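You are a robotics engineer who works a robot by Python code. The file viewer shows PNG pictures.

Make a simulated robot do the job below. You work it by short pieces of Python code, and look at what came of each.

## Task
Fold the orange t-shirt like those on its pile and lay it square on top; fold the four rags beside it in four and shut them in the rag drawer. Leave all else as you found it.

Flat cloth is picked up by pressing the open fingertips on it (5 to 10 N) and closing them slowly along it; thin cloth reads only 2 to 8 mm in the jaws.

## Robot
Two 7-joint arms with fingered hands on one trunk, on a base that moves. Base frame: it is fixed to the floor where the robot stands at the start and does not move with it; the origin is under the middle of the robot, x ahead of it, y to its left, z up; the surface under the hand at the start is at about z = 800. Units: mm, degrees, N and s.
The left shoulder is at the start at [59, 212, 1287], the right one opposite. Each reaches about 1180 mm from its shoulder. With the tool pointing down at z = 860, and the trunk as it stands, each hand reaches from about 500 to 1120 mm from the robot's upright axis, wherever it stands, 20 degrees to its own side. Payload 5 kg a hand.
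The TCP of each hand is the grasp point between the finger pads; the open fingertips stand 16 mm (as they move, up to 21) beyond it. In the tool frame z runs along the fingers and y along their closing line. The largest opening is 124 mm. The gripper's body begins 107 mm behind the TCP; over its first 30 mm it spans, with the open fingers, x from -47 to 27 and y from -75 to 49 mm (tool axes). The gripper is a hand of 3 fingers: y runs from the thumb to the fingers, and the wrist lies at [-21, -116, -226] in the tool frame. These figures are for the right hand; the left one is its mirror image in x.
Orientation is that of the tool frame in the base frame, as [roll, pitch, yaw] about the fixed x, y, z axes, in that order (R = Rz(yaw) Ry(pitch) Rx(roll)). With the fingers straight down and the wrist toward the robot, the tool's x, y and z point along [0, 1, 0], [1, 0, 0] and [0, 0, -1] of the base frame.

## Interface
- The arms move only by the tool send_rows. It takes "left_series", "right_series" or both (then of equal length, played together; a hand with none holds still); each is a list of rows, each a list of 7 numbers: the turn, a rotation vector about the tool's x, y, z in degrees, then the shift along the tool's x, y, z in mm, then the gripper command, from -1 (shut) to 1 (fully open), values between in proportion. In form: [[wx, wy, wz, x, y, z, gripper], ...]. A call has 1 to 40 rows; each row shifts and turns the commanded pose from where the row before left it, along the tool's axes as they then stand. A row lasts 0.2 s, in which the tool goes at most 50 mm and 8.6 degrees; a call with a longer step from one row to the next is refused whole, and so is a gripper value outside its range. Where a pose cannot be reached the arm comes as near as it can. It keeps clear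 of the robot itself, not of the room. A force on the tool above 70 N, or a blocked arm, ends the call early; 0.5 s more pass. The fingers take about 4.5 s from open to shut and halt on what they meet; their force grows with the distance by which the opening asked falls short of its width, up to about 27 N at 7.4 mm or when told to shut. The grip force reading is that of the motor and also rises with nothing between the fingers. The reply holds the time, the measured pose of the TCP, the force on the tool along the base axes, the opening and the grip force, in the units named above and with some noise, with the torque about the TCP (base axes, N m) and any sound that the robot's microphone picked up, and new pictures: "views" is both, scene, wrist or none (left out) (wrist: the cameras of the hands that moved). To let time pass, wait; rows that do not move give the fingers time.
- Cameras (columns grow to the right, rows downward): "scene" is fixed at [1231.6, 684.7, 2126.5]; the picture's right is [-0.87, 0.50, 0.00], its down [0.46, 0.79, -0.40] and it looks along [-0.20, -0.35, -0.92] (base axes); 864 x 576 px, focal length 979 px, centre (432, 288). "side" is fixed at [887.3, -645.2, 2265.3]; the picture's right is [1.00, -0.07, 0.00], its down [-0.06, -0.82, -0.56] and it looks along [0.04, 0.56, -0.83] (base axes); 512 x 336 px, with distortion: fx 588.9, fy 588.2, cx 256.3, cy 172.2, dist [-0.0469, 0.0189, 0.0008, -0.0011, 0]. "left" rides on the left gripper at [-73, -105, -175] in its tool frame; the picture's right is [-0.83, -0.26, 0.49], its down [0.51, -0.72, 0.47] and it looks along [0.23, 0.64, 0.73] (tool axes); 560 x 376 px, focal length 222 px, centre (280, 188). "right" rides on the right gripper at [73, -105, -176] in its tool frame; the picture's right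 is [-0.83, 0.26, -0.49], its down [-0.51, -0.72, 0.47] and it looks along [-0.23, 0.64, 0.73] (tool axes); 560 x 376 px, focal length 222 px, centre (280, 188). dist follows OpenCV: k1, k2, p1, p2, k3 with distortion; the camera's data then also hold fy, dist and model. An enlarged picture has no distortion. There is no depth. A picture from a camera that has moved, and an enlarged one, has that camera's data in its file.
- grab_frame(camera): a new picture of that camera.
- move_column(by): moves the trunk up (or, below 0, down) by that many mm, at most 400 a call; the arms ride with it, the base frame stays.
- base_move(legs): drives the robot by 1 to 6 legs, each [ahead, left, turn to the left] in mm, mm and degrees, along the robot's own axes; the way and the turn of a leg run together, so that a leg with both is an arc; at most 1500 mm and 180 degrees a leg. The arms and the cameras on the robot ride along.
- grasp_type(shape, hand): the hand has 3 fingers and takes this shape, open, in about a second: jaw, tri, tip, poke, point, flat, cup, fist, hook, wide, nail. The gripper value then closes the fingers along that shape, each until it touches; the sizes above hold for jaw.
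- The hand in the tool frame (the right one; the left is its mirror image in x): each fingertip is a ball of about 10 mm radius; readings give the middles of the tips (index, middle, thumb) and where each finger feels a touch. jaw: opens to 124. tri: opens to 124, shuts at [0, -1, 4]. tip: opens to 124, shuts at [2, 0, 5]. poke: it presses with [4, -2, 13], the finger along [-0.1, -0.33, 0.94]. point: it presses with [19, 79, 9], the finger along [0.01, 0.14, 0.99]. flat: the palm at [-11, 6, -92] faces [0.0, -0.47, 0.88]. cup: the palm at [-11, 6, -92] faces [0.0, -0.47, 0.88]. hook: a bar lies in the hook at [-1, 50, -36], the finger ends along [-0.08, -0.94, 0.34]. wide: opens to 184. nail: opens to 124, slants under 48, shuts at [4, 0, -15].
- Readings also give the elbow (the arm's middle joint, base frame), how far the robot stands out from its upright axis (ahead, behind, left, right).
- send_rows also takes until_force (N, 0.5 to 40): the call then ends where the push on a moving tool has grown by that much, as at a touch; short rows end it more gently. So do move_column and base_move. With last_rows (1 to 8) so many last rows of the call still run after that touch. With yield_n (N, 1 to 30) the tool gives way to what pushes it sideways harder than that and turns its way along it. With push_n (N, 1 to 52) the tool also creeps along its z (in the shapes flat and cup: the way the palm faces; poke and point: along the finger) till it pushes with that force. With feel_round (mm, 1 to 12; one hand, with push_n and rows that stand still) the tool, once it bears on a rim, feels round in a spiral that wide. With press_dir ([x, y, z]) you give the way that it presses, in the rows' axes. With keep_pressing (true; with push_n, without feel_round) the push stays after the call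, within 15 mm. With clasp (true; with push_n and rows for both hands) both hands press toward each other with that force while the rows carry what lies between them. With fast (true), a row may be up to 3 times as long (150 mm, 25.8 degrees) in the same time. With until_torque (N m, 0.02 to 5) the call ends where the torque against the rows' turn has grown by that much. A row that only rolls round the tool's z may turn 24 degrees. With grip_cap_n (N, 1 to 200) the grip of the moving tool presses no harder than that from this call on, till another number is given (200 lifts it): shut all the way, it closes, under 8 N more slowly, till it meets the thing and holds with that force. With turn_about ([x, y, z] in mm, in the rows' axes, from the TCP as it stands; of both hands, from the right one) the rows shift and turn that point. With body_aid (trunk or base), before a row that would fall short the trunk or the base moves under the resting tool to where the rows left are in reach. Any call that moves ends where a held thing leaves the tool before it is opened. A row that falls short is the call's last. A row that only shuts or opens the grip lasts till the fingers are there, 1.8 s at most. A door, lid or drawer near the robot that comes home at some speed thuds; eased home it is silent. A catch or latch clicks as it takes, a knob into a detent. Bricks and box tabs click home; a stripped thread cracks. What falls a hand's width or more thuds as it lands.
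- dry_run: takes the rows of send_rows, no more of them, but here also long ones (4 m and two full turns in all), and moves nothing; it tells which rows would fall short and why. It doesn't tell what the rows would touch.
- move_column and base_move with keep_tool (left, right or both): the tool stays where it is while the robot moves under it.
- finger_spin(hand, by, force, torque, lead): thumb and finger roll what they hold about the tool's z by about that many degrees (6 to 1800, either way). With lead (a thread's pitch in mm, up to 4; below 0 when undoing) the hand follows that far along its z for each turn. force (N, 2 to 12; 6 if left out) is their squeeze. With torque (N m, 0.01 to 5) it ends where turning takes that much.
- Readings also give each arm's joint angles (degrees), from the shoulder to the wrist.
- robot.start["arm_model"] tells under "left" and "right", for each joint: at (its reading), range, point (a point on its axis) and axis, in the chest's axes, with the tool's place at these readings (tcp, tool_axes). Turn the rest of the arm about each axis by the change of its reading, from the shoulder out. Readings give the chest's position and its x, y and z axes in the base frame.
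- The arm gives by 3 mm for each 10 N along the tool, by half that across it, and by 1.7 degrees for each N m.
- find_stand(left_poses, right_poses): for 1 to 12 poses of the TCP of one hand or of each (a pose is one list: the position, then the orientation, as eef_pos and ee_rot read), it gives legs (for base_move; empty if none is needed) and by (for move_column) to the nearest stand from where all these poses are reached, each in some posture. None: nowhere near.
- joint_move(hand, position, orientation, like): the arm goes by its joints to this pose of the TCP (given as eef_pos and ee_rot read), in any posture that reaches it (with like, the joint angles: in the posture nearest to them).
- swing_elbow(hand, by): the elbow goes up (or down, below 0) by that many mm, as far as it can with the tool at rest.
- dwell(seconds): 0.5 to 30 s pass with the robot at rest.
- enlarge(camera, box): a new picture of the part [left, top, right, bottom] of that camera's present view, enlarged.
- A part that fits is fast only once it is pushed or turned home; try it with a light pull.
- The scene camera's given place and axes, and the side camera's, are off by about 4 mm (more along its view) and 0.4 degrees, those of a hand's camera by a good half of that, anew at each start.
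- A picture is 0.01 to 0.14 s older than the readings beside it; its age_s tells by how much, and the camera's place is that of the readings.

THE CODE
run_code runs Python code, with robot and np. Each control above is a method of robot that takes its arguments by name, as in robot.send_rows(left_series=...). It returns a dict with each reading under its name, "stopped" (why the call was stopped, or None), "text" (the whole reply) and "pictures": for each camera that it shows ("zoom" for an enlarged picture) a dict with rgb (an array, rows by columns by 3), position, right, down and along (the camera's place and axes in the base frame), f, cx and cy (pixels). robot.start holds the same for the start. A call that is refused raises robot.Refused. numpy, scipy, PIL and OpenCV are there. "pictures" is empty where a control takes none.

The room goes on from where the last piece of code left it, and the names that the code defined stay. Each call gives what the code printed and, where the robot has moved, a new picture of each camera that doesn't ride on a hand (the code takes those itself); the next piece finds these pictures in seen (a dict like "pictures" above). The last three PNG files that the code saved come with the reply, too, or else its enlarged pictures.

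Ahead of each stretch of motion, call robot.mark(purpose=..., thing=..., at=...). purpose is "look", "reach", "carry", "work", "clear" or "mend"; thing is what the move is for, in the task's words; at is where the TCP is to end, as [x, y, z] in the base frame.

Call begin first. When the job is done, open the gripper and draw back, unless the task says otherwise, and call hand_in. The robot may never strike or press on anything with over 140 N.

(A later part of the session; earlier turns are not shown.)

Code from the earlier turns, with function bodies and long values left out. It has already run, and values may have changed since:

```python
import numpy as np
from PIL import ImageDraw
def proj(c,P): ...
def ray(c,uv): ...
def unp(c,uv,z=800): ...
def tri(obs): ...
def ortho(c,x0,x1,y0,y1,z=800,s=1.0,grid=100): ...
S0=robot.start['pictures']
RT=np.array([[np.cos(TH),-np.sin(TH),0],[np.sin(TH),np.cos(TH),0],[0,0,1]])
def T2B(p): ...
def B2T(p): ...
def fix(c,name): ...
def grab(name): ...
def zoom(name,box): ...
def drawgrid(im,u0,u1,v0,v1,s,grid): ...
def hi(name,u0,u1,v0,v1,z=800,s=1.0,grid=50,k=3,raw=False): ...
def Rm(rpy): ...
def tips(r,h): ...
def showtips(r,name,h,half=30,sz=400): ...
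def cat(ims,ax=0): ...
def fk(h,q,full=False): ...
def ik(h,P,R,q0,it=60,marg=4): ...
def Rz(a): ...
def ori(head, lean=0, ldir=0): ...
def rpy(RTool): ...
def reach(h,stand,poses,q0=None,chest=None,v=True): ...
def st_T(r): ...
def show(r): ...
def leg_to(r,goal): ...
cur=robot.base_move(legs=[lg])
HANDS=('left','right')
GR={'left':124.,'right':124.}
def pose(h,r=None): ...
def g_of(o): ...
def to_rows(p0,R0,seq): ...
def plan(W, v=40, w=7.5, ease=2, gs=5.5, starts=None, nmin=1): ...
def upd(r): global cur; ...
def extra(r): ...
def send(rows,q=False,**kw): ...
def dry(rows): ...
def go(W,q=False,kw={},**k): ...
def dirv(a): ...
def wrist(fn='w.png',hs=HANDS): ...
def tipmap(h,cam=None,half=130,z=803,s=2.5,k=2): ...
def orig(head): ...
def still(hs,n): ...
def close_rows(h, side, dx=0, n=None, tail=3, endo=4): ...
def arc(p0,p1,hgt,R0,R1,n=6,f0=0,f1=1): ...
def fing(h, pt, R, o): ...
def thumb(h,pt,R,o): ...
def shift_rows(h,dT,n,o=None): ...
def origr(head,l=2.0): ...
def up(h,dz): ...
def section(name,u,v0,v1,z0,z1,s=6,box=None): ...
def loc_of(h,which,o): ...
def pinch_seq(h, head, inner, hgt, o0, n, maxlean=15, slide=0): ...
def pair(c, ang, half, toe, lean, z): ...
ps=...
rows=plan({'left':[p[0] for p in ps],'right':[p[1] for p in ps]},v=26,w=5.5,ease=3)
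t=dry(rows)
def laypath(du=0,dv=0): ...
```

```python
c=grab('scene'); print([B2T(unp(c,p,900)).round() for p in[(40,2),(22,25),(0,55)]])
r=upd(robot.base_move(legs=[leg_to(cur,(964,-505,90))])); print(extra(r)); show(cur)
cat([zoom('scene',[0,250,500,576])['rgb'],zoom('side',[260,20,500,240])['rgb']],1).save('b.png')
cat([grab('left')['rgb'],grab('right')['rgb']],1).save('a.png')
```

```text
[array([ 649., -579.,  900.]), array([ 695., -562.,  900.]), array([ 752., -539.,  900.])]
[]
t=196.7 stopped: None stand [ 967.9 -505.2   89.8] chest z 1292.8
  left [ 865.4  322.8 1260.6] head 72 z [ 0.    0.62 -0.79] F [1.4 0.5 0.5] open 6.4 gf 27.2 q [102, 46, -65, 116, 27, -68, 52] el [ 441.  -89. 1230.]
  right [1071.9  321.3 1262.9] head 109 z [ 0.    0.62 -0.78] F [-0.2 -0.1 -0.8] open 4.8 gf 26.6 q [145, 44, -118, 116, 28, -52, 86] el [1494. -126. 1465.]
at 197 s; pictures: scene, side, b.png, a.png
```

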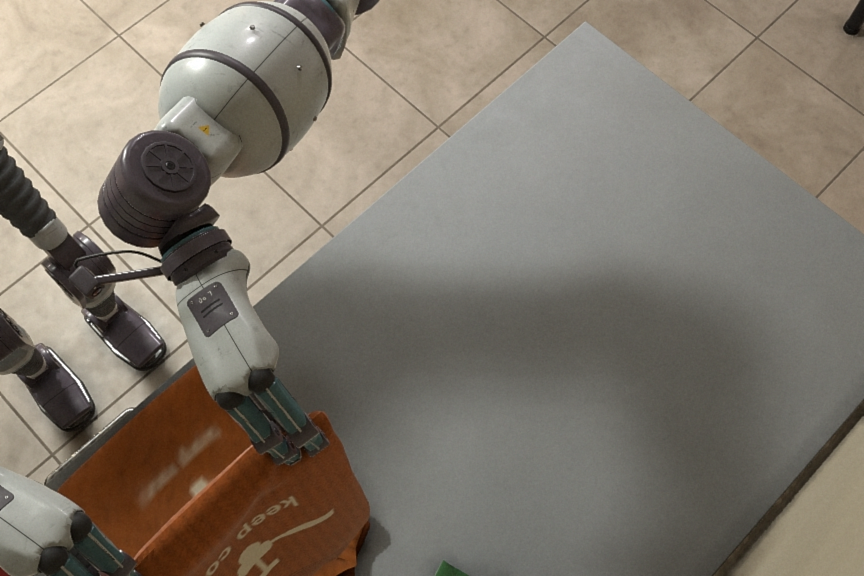

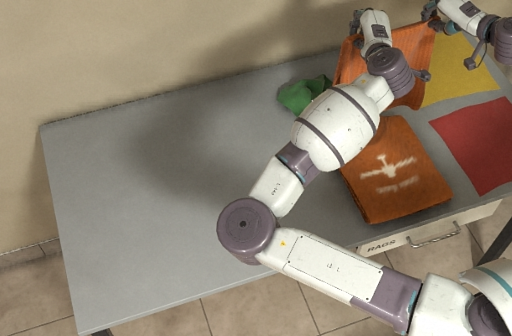

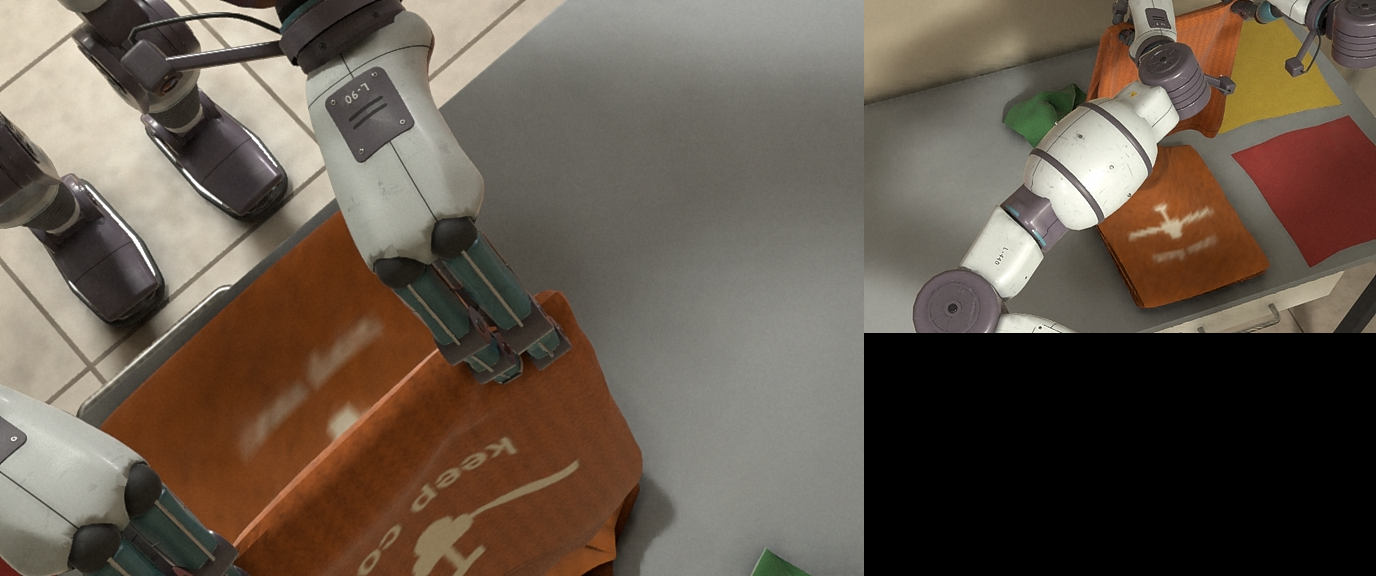

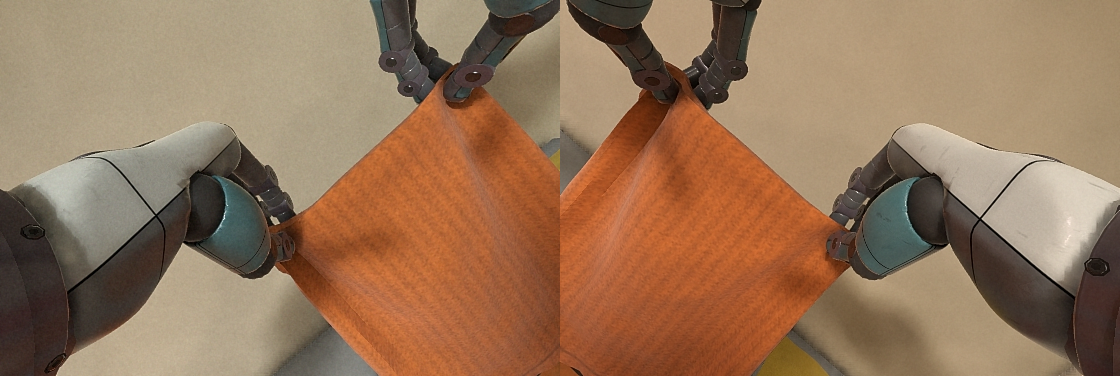

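```python
SC=fix(S0['scene'],'scene');SD=fix(S0['side'],'side')
P,e=tri([(SC,(558,388)),(SD,(233,127))]);print('hem right corner (before drive)',B2T(P).round(),e)
for z in(900,920,940): print(z,[B2T(unp(SC,p,z)).round() for p in[(580,419),(626,400),(697,331)]],[B2T(unp(SD,p,z)).round() for p in[(148,143),(190,129),(233,127)]])
cat([zoom('side',[330,60,440,135])['rgb'],zoom('scene',[250,430,400,576])['rgb']],1).save('a.png')
cat([zoom('left',[400,270,560,376])['rgb'],zoom('right',[0,270,160,376])['rgb']],1).save('b.png')
```

```text
hem right corner (before drive) [558. 419. 922.] [3.053524285299114, 3.053524285298958]
900 [array([560., 466., 900.]), array([498., 492., 900.]), array([358., 497., 900.])] [array([314., 459., 900.]), array([443., 469., 900.]), array([565., 434., 900.])]
920 [array([566., 468., 920.]), array([506., 493., 920.]), array([367., 498., 920.])] [array([313., 443., 920.]), array([440., 453., 920.]), array([561., 419., 920.])]
940 [array([572., 470., 940.]), array([513., 495., 940.]), array([377., 500., 940.])] [array([312., 427., 940.]), array([438., 437., 940.]), array([557., 403., 940.])]
at 198 s; pictures: a.png, b.png
```

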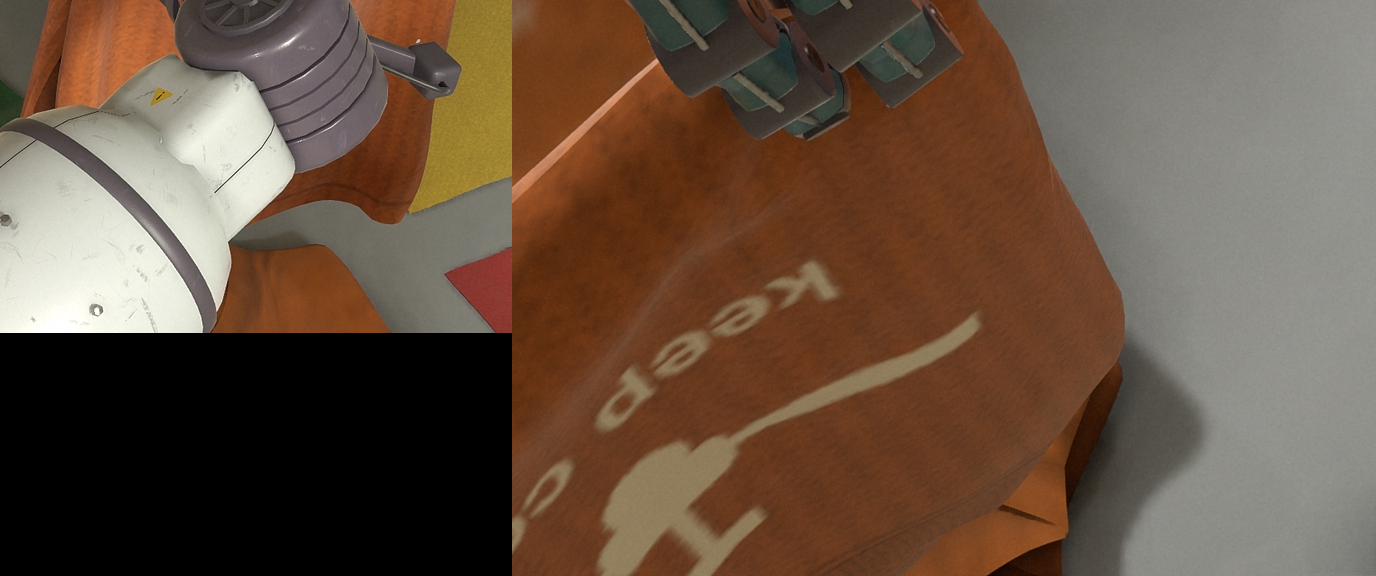

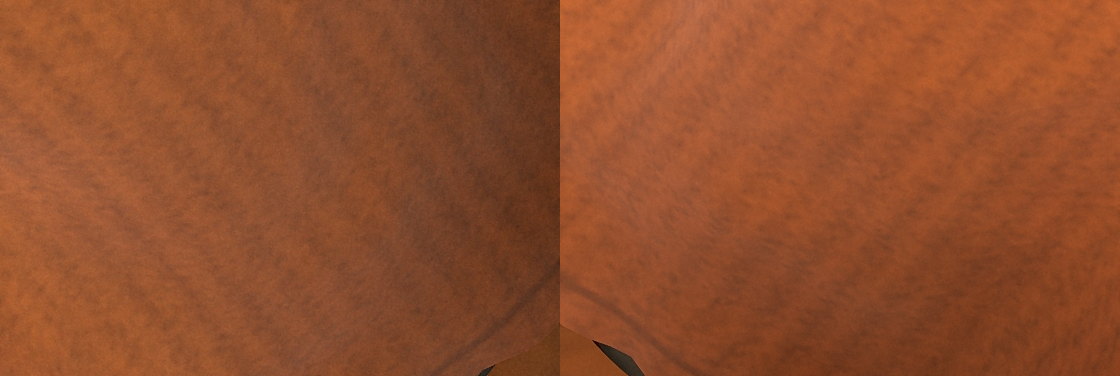

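```python
def lay(pts,u=964,ang=91,**k):
    ps=[pair((u,v),ang,103,15,l,z) for v,z,l in pts]
    rows=plan({'left':[p[0] for p in ps],'right':[p[1] for p in ps]},**k); t=dry(rows)
    if 'every row' in t: send(rows)
lay([(366,1225,38),(378,1160,38),(325,1142,38),(240,1090,38),(170,1025,38)],u=961,v=18,ease=3)
cat([zoom('scene',[0,330,420,576])['rgb'],zoom('side',[290,70,480,230])['rgb']],1).save('a.png')
cat([grab('left')['rgb'],grab('right')['rgb']],1).save('b.png')
```

```text
dry(25): every row is in reach
left fingertips at the last pose, as now bent (base frame): [[1263.0, 284.0, 1028.0], [1238.0, 284.0, 1032.0], [1250.0, 265.0, 1019.0]]
right fingertips at the last pose, as now bent (base frame): [[1437.0, 335.0, 1027.0], [1459.0, 346.0, 1031.0], [1453.0, 323.0, 1018.0]]
  >> ["left joints allow a turn about the tool's z of: [290.0, -100.0]", "right joints allow a turn about the tool's z of: [60.0, -70.0]"]
t=203.3 stopped: None stand [ 968.1 -505.3   89.7] chest z 1292.9
  left [ 858.6  167.4 1025.4] head 72 z [-0.01  0.61 -0.79] F [1.2 0.5 1.2] open 6.4 gf 27.1 q [76, 54, -72, 135, -5, -71, 69] el [ 391. -190. 1111.]
  right [1065.   170.9 1025.4] head 110 z [-0.01  0.62 -0.79] F [-0.3  0.1 -0.5] open 4.8 gf 27.0 q [122, 48, -124, 134, -5, -72, 100] el [1519. -103. 1320.]
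at 204 s; pictures: scene, side, a.png, b.png
```

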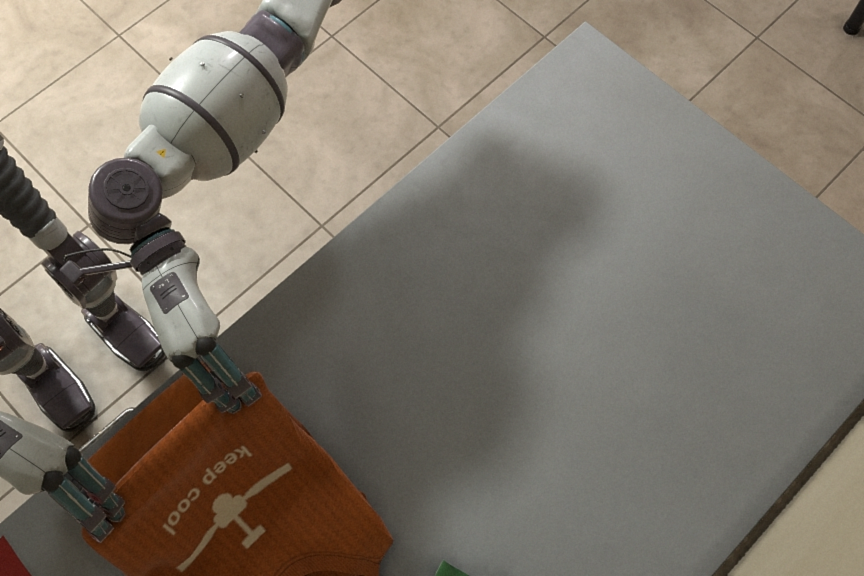

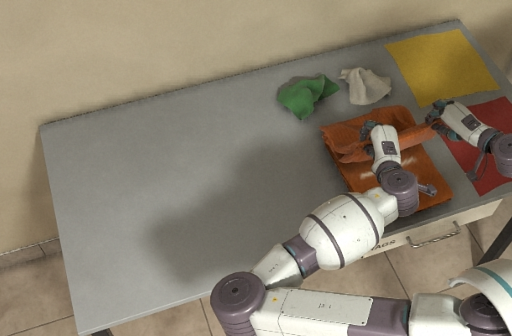

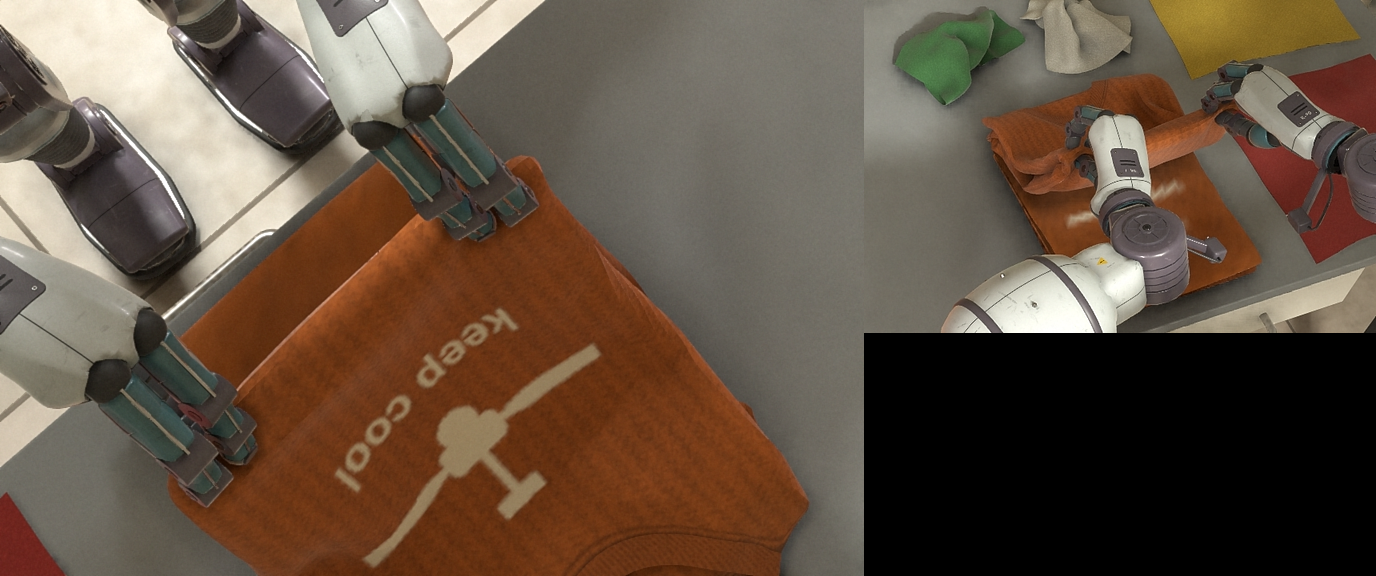

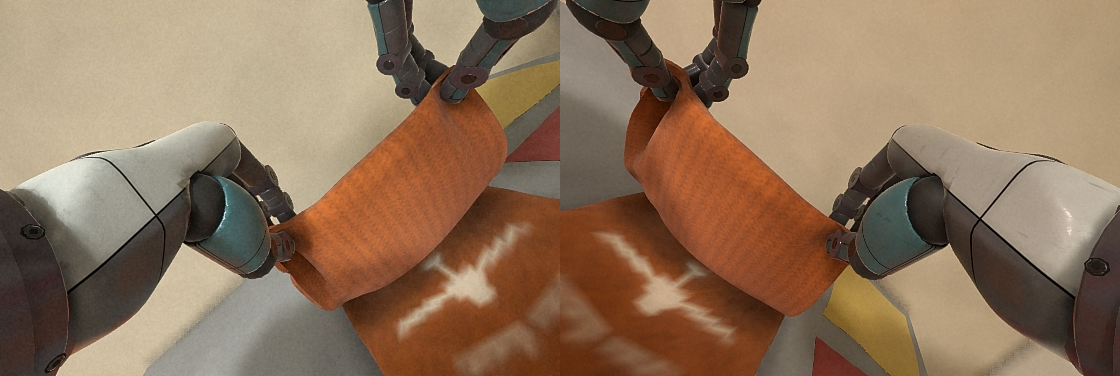

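```python
def outline(im,u0,v1,s,pts,col=(255,255,255)):
    d=ImageDraw.Draw(im); q=[((p[0]-u0)*s,(v1-p[1])*s) for p in pts]; d.line(q+q[:1],fill=col); return im
PILE=[(834,33),(1101,34),(1096,353),(1025,380),(955,362),(884,380),(823,344)]
cat([outline(hi(c,760,1180,-30,470,s=2,k=k,z=850),760,470,2,PILE) for c,k in(('scene',3),('side',5))],1).save('a.png')
```

```text
at 205 s; pictures: a.png
```

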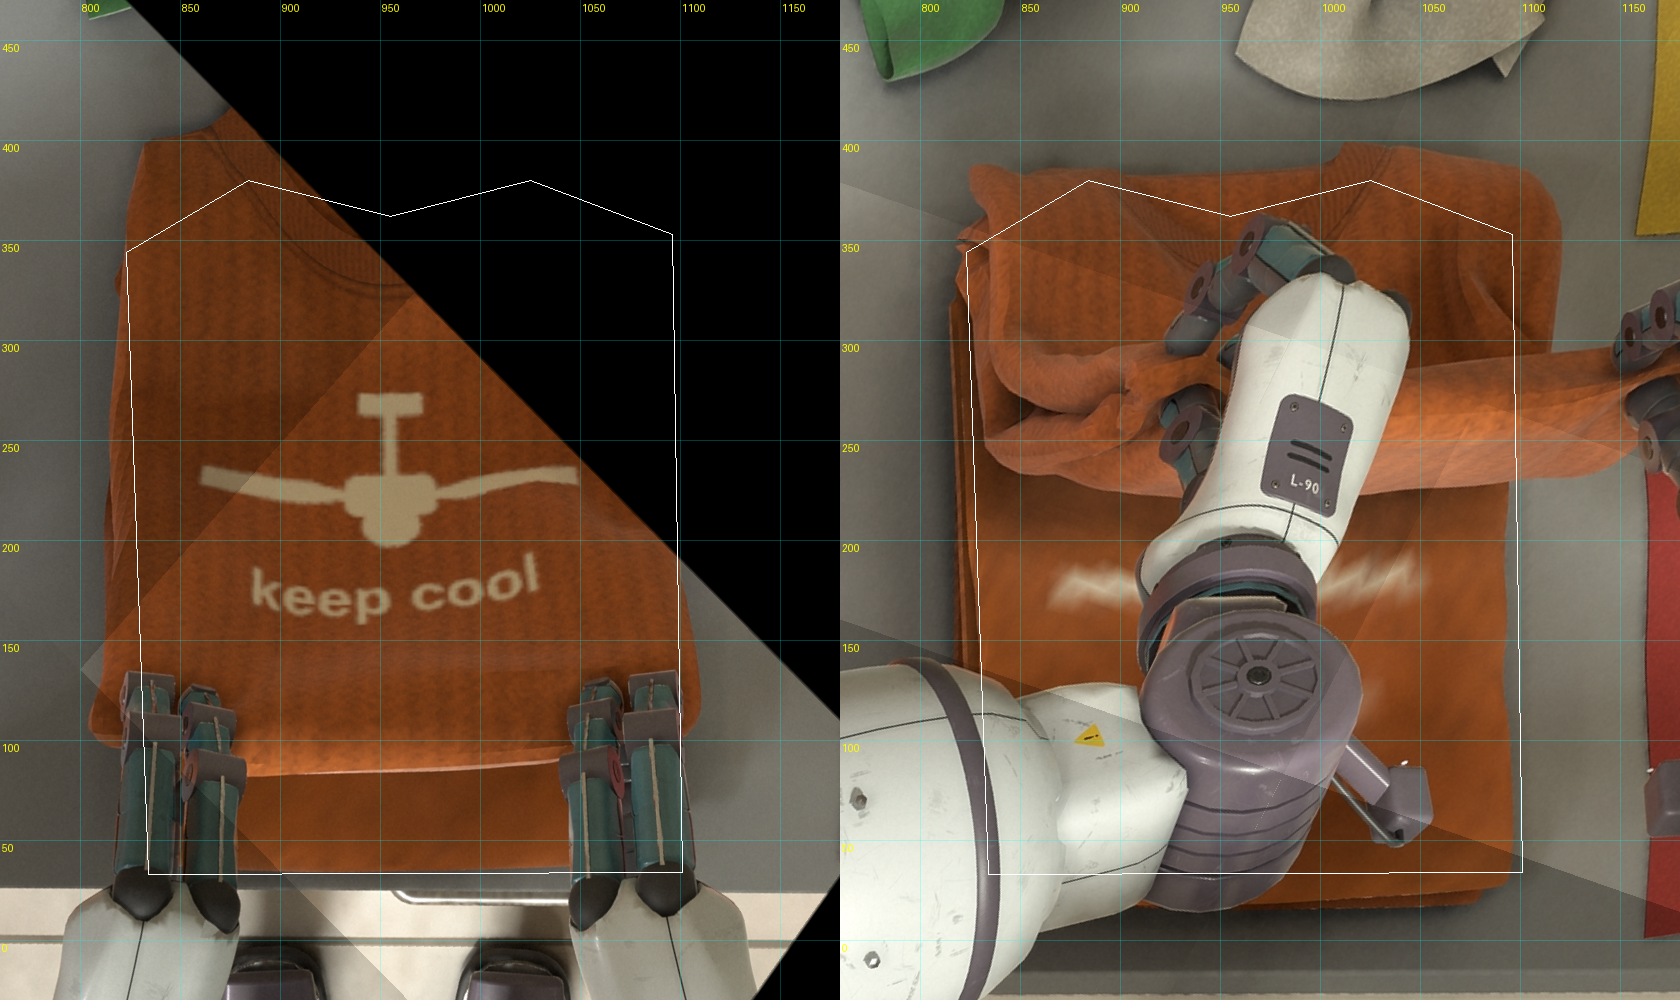

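```python
lay([(115,985,38),(72,930,38),(52,893,38)],u=964,v=16,ease=2)
cat([outline(hi(c,760,1180,-30,470,s=2,k=k,z=860),760,470,2,PILE) for c,k in(('scene',3),('side',5))],1).save('a.png')
cat([grab('left')['rgb'],grab('right')['rgb']],1).save('b.png')
```

```text
dry(14): every row is in reach
left fingertips at the last pose, as now bent (base frame): [[1297.0, 172.0, 895.0], [1271.0, 173.0, 900.0], [1284.0, 153.0, 886.0]]
right fingertips at the last pose, as now bent (base frame): [[1470.0, 222.0, 895.0], [1492.0, 233.0, 899.0], [1486.0, 210.0, 886.0]]
  >> ["left joints allow a turn about the tool's z of: [300.0, -120.0]", "right joints allow a turn about the tool's z of: [120.0, -90.0]"]
t=207.9 stopped: None stand [ 968.1 -505.3   89.7] chest z 1293.5
  left [861.6  51.3 892.9] head 72 z [-0.01  0.62 -0.79] F [1.  1.  1.3] open 6.4 gf 27.1 q [59, 56, -81, 138, -31, -73, 78] el [ 383. -263. 1048.]
  right [1066.7   53.6  892.8] head 110 z [-0.01  0.61 -0.79] F [0.3 0.2 0.2] open 4.8 gf 26.5 q [99, 49, -125, 138, -27, -84, 101] el [1524. -122. 1184.]
at 208 s; pictures: scene, side, a.png, b.png
```

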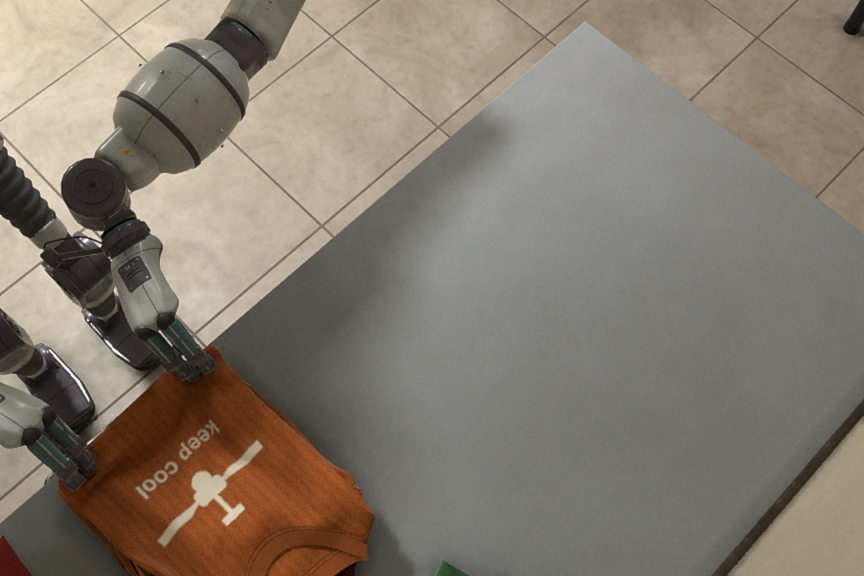

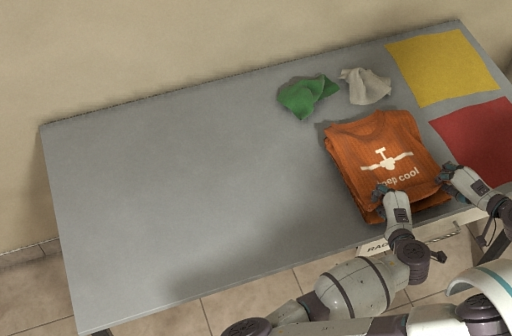

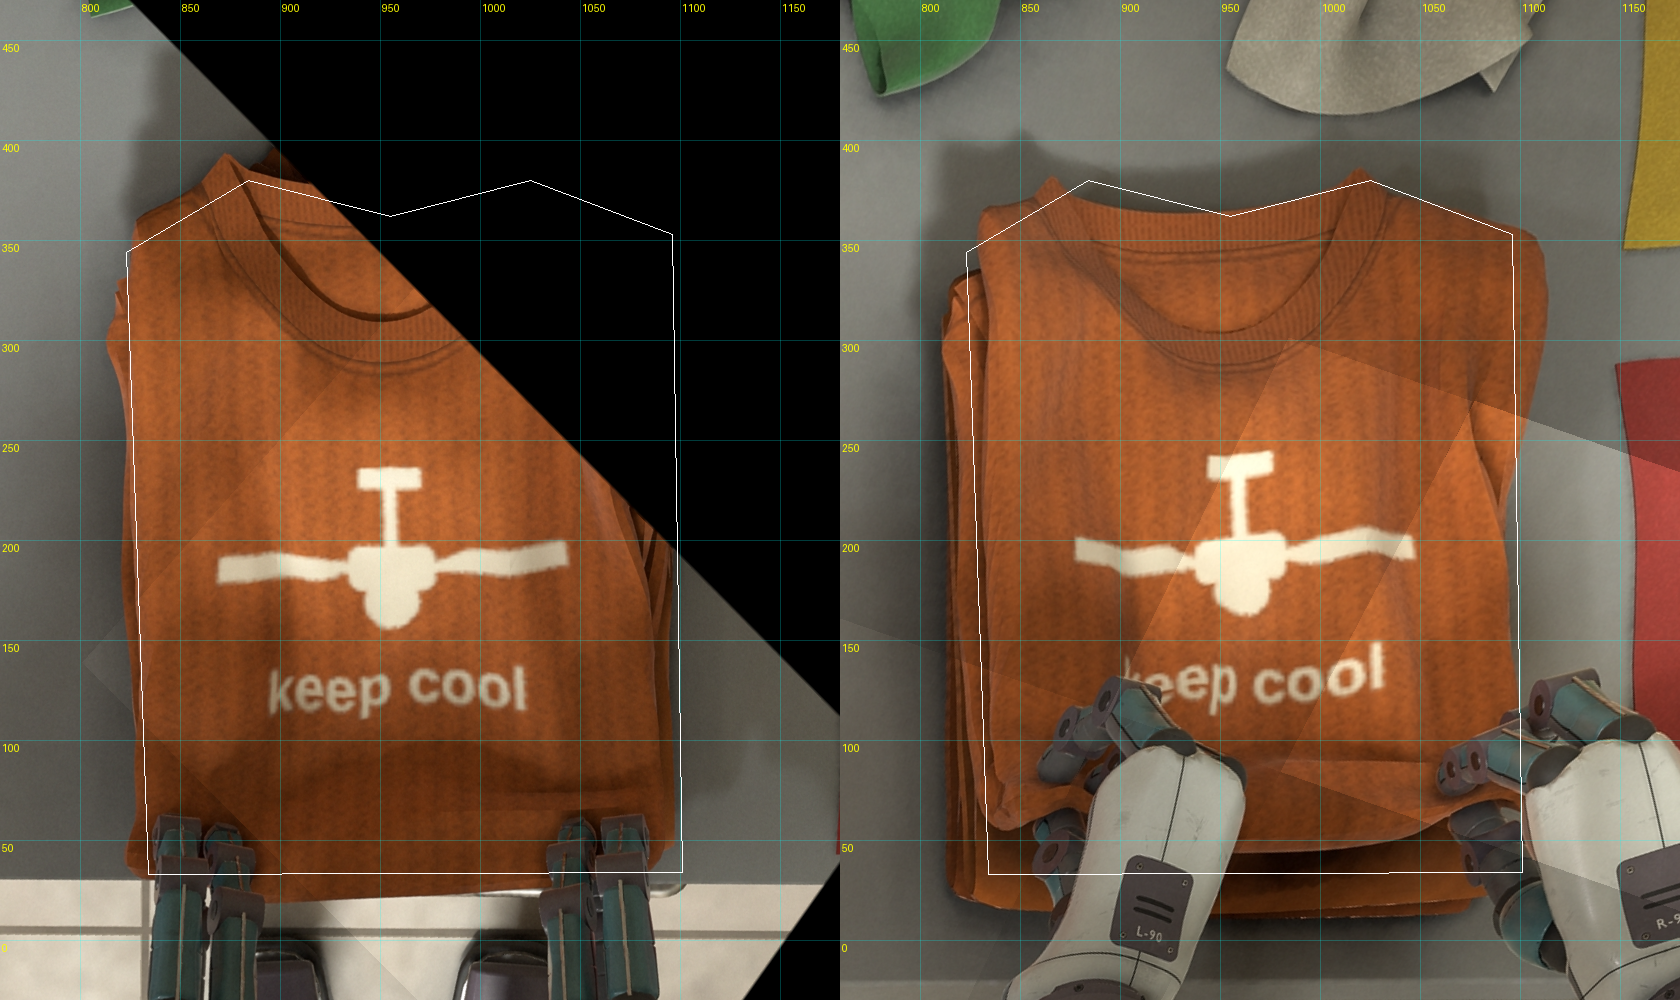

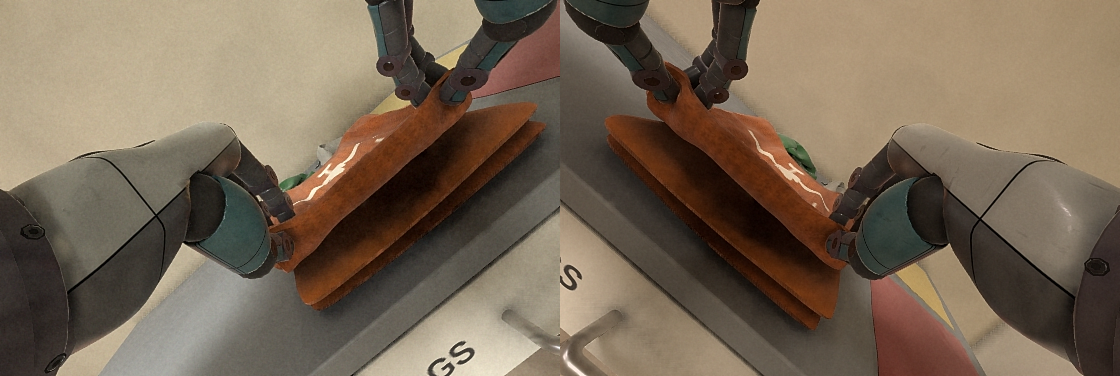

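```python
lay([(46,864,38)],u=967,v=14,ease=1)
robot.mark(purpose='clear',thing='orange t-shirt',at=list(T2B((1070,10,930)).round()))
GR['left']=GR['right']=0
pts=[(44,872,36,28),(18,884,28,42),(12,935,15,54)]
W={'left':[],'right':[]}
for v,z,l,o in pts:
    a,b=pair((967,v),91,103,15,l,z); W['left'].append((a[0],a[1],o)); W['right'].append((b[0],b[1],o))
rows=plan(W,v=18,ease=1); dry(rows); send(rows)
cat([outline(hi(c,760,1180,-30,470,s=2,k=k,z=865),760,470,2,PILE) for c,k in(('scene',3),('side',5))],1).save('a.png')
cat([grab('left')['rgb'],grab('right')['rgb']],1).save('b.png')
```

```text
dry(4): every row is in reach
left fingertips at the last pose, as now bent (base frame): [[1301.0, 166.0, 866.0], [1275.0, 166.0, 871.0], [1288.0, 147.0, 857.0]]
right fingertips at the last pose, as now bent (base frame): [[1474.0, 218.0, 866.0], [1497.0, 228.0, 870.0], [1491.0, 205.0, 857.0]]
  >> ["left joints allow a turn about the tool's z of: [300.0, -130.0]", "right joints allow a turn about the tool's z of: [130.0, -100.0]"]
t=209.2 stopped: None stand [ 968.1 -505.3   89.7] chest z 1293.3
  left [864.1  44.3 864. ] head 72 z [-0.01  0.62 -0.79] F [0.6 0.4 3.2] open 6.4 gf 27.0 q [57, 55, -83, 136, -35, -72, 80] el [ 388. -269. 1037.]
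  right [1070.    48.3  864.2] head 110 z [-0.01  0.62 -0.78] F [-0.1 -0.2  1.5] open 4.8 gf 26.7 q [93, 50, -123, 136, -32, -83, 100] el [1530. -140. 1155.]
dry(12): left hand would fall short: row 10, 11, 12 (row 10: joint 4 at its end (1 is at the shoulder); short by 14.0 mm and 3.0 degrees; the last pose is in reach with the trunk moved by 50.0 mm; with body_aid the robot looks for a place from which the rows are in reach)
right hand would fall short: row 10, 11, 12 (row 10: joint 4 at its end (1 is at the shoulder); short by 5.0 mm and 1.0 degrees; the last pose is in reach with the trunk moved by 50.0 mm; with body_aid the robot looks for a place from which the rows are in reach)
left fingertips at the last pose, as now bent (base frame): [[1310.0, 134.0, 933.0], [1284.0, 135.0, 934.0], [1298.0, 113.0, 931.0]]
right fingertips at the last pose, as now bent (base frame): [[1483.0, 185.0, 932.0], [1505.0, 196.0, 935.0], [1500.0, 170.0, 931.0]]
  >> ['left hand out of reach, approached as far as the arm can: row 10 (row 10: joint 4 at its end (1 is at the shoulder); short by 14.0 mm and 3.0 degrees)', 'right hand out of reach, approached as far as the arm can: row 10 (row 10: joint 4 at its end (1 is at the shoulder); short by 5.0 mm and 1.0 degrees)', "left joints allow a turn about the tool's z of: [300.0, -100.0]", "right joints allow a turn about the tool's z of: [40.0, -70.0]"]
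t=211.7 stopped: None stand [ 968.1 -505.3   89.7] chest z 1292.5
  left [864.3  13.7 895.1] head 75 z [-0.    0.4  -0.92] F [0.5 0.4 0.7] open 46.0 gf 0.1 q [64, 57, -80, 144, -10, -78, 74] el [ 380. -247. 1067.]
  right [1069.9   15.9  904. ] head 107 z [-0.    0.36 -0.93] F [0.2 0.  0. ] open 44.7 gf 0.0 q [102, 53, -118, 144, -3, -78, 94] el [1545. -139. 1210.]
at 212 s; pictures: scene, side, a.png, b.png
```

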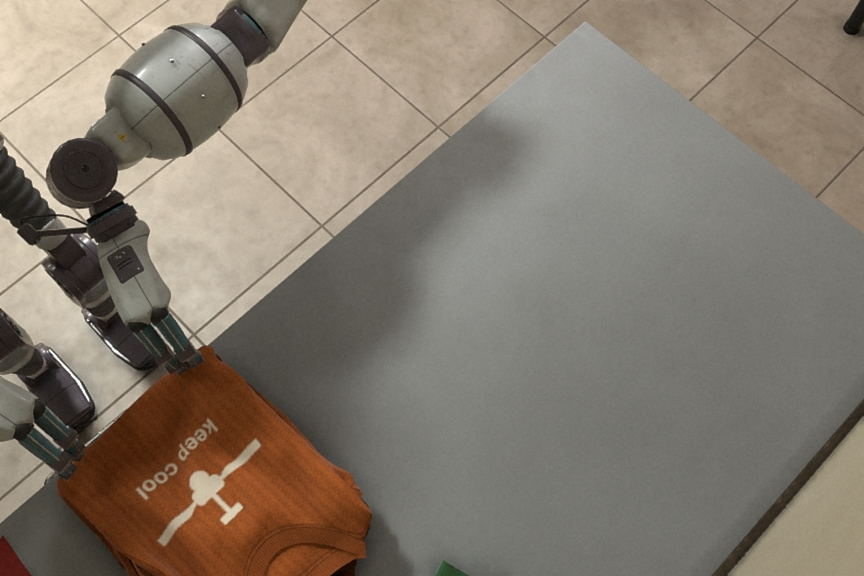

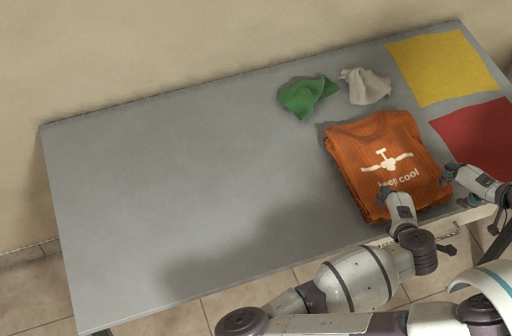

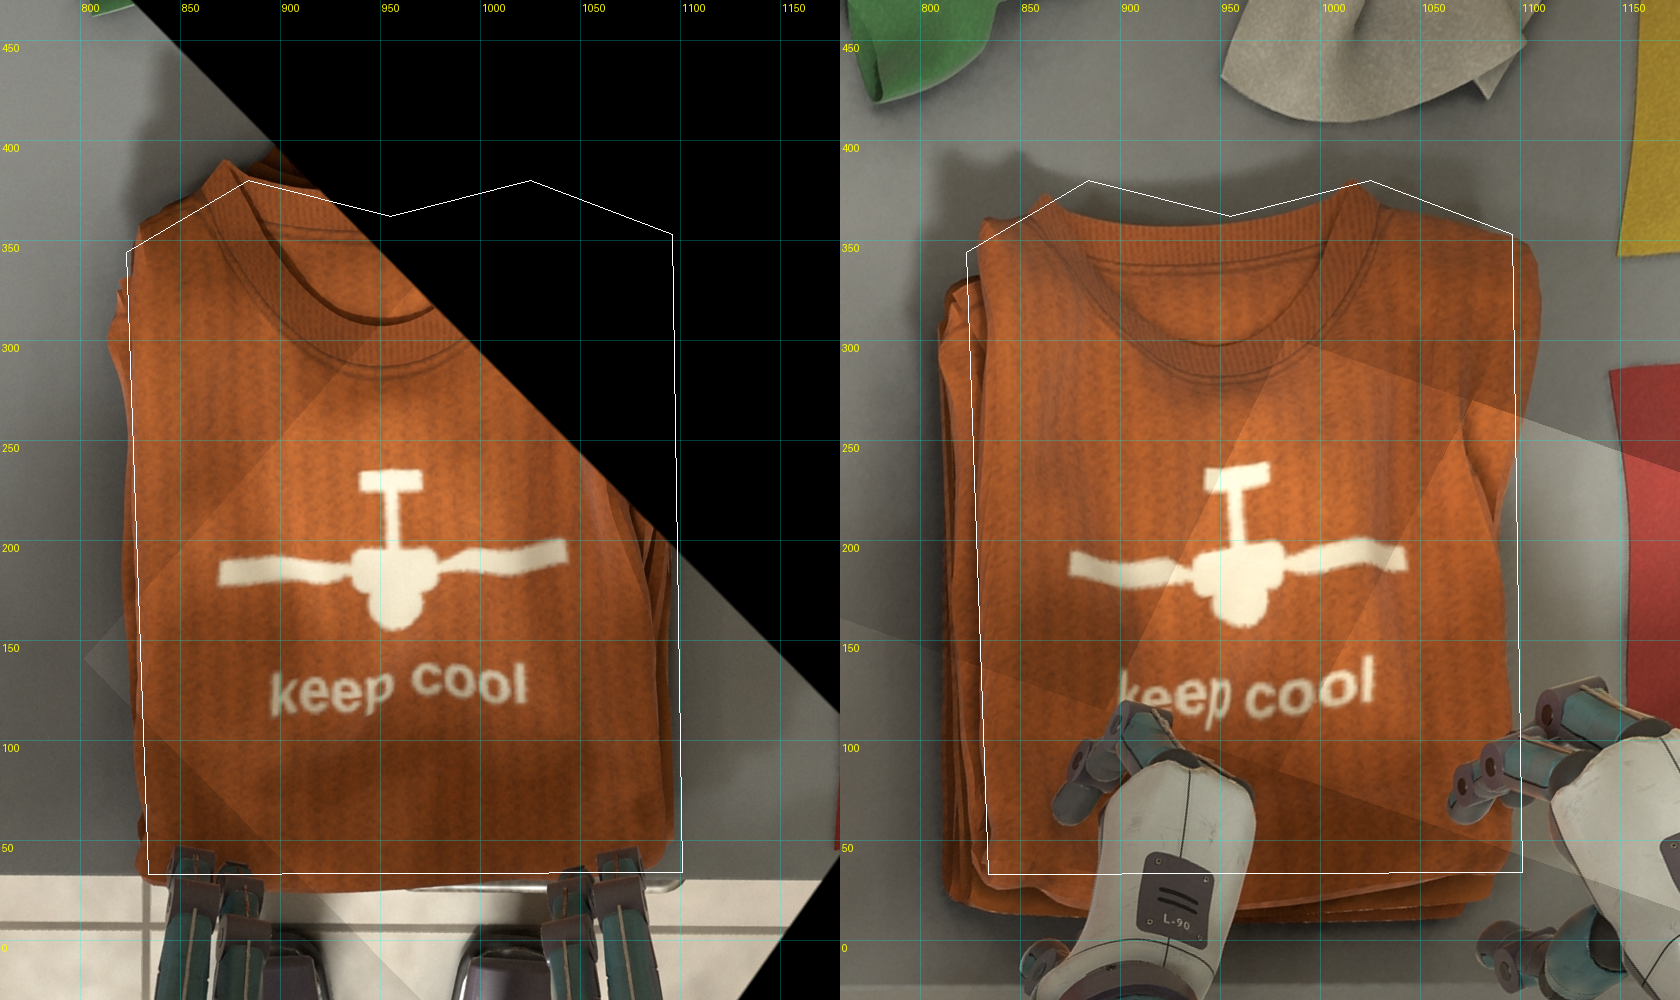

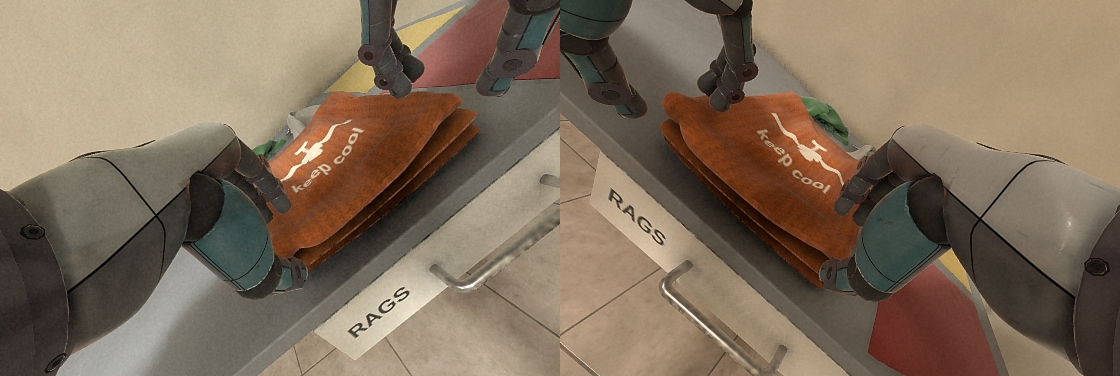

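```python
zl=zoom('left',[260,70,500,230]); zr=zoom('right',[80,70,320,230])
cat([zl['rgb'],zr['rgb']],1).save('a.png')
dl=zoom('left',[300,160,560,376]); dr=zoom('right',[20,130,300,376]); ds=zoom('side',[345,195,512,275])
cat([dl['rgb'],dr['rgb']],1).save('b.png')
cat([zoom('side',[310,95,460,230])['rgb'],ds['rgb']],1).save('c.png')
```

```text
at 212 s; pictures: a.png, b.png, c.png
```

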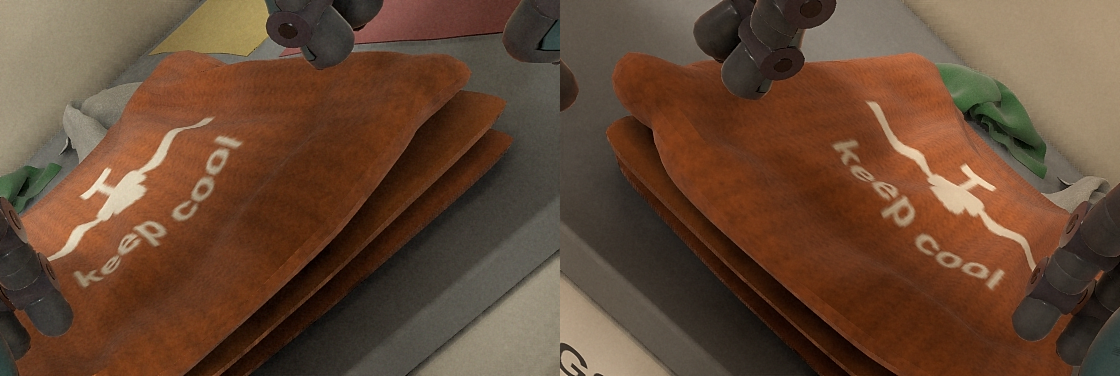

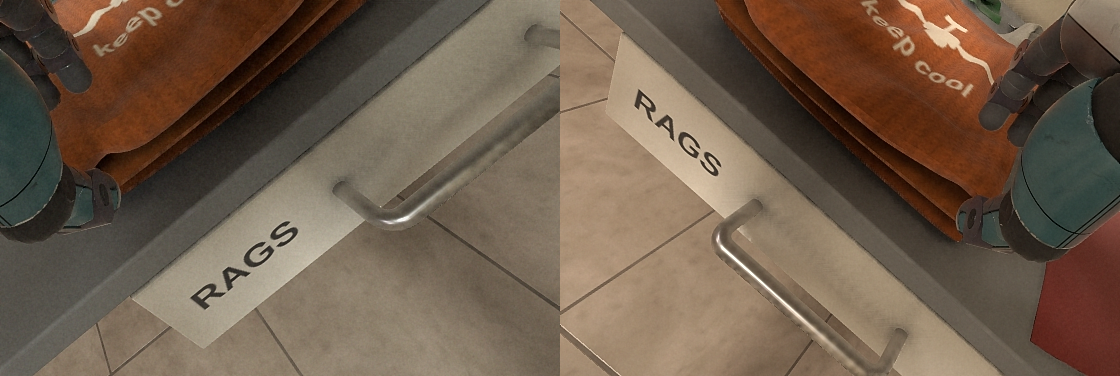

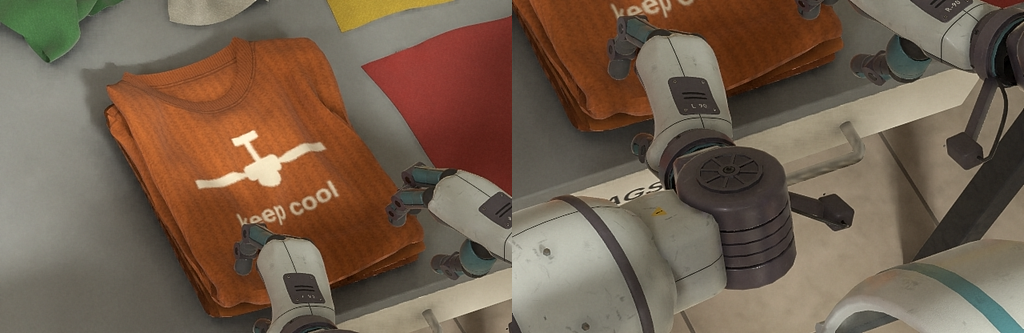

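```python
zs=zoom('side',[310,95,460,230])
def T3(obs):
    P,e=tri(obs); return B2T(P).round(1),np.round(e,1)
print('handle root L',T3([(dl,(342,186)),(dr,(195,205))]))
print('handle bend L',T3([(dl,(388,218)),(dr,(161,238))]))
print('handle root R',T3([(dl,(532,37)),(dr,(341,334))]))
print('front low-left corner',T3([(dl,(202,349)),(dr,(46,113))]))
print('front top-left',T3([(dl,(131,298)),(dr,(62,33))]))
print('plane left tip',T3([(zs,(197,184)),(zr,(311,102))]))
print('plane right tip',T3([(zs,(325,146)),(zl,(213,120))]))
for nm,c,p in [('R shoulder',zl,(190,52)),('L shoulder',zr,(355,55)),('R mid',zl,(225,66)),('L mid',zr,(250,62))]:
    d=ray(c,p)@RT;o=B2T(c['position'])
    uu=1075 if nm[0]=='R' else 845
    print(nm,(o+d*(uu-o[0])/d[0]).round())
```

```text
handle root L (array([966.8,   5. , 720.1]), array([0.5, 0.5]))
handle bend L (array([970.2, -23.8, 713.4]), array([0., 0.]))
handle root R (array([1135.9,   14.5,  700.8]), array([0.9, 0.9]))
front low-left corner (array([803.9,  14.1, 655.7]), array([1.4, 1.4]))
front top-left (array([806.3,  11.8, 760.7]), array([1.3, 1.3]))
plane left tip (array([875.8, 189.2, 868.9]), array([2.4, 2.4]))
plane right tip (array([1051.4,  196.6,  852.5]), array([0.2, 0.2]))
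R shoulder [1075.  224.  895.]
L shoulder [845. 290. 888.]
R mid [1075.  187.  881.]
L mid [845. 155. 877.]
at 212 s; pictures: 827_zoom.png
```

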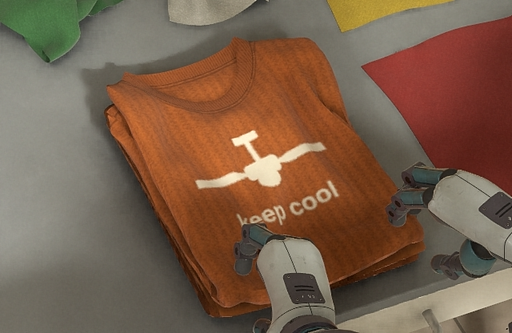

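```python
def run(W,q=False,kw={},**k):
    rows=plan(W,**k); n=len(next(iter(rows.values())))
    t=robot.dry_run(**{h+'_series':x[:40] for h,x in rows.items()})['text']
    if 'every row' not in t: print('NOT RUN:',t[:600]); raise RuntimeError('dry run fails')
    return send(rows,q=q,**kw)
robot.mark(purpose='work',thing='orange t-shirt',at=list(T2B((1068,272,880)).round()))
GR['left']=46;GR['right']=45
W={'left':[((862,70,935),ori(78,15,-90),58),((858,240,940),ori(85,2,-90),84),((858,272,918),ori(86,1,-90),86),((858,272,886),None,None)],
   'right':[((1068,70,935),ori(102,15,-90),58),((1068,240,940),ori(95,2,-90),84),((1068,272,918),ori(94,1,-90),86),((1068,272,886),None,None)]}
run(W,v=32)
send(still(HANDS,4),push_n=5)
run({h:[up(h,25),up(h,60)] for h in HANDS},v=25,ease=1)
cat([outline(hi(c,760,1180,-30,470,s=2,k=k,z=865),760,470,2,PILE) for c,k in(('scene',3),('side',5))],1).save('a.png')
cat([grab('left')['rgb'],grab('right')['rgb']],1).save('b.png')
```

```text
>> ["left joints allow a turn about the tool's z of: [210.0, -120.0]", "right joints allow a turn about the tool's z of: [120.0, -40.0]"]
t=214.7 stopped: None stand [ 968.1 -505.3   89.7] chest z 1293.2
  left [858.  272.5 885.6] head 86 z [-0.    0.01 -1.  ] F [-0.2  0.4  0.3] open 86.2 gf 0.0 q [81, 41, -69, 103, 35, -72, 57] el [ 474. -109. 1092.]
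  right [1067.7  272.6  886.5] head 94 z [-0.    0.02 -1.  ] F [0.3 0.  0.1] open 86.7 gf 0.0 q [111, 39, -109, 103, 44, -57, 79] el [1459.  -53. 1260.]
  >> ['left_mean force: [0.07, 0.24, 0.34]', 'right_mean force: [0.29, 0.07, 0.27]', "left joints allow a turn about the tool's z of: [210.0, -120.0]", "right joints allow a turn about the tool's z of: [120.0, -40.0]"]
t=215.9 stopped: None stand [ 968.1 -505.3   89.7] chest z 1293.1
  left [858.  272.2 877.8] head 86 z [-0.    0.01 -1.  ] F [-0.   0.3  0.4] open 86.2 gf 0.0 q [80, 40, -69, 103, 35, -72, 58] el [ 474. -111. 1088.]
  right [1067.8  272.6  879. ] head 94 z [-0.    0.02 -1.  ] F [ 0.2 -0.1  0.7] open 86.7 gf 0.1 q [110, 39, -109, 103, 43, -57, 80] el [1458.  -53. 1255.]
  >> ["left joints allow a turn about the tool's z of: [210.0, -120.0]", "right joints allow a turn about the tool's z of: [120.0, -210.0]"]
t=217.2 stopped: None stand [ 968.1 -505.3   89.7] chest z 1293.1
  left [858.3 271.6 937.3] head 86 z [-0.    0.01 -1.  ] F [ 0.1  0.2 -0.2] open 86.2 gf 0.2 q [84, 41, -67, 106, 39, -76, 56] el [ 472. -102. 1110.]
  right [1068.   272.   938.3] head 94 z [-0.    0.02 -1.  ] F [ 0.3 -0.2 -0.2] open 86.7 gf 0.0 q [114, 40, -107, 105, 48, -60, 77] el [1467.  -58. 1285.]
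at 217 s; pictures: scene, side, a.png, b.png
```

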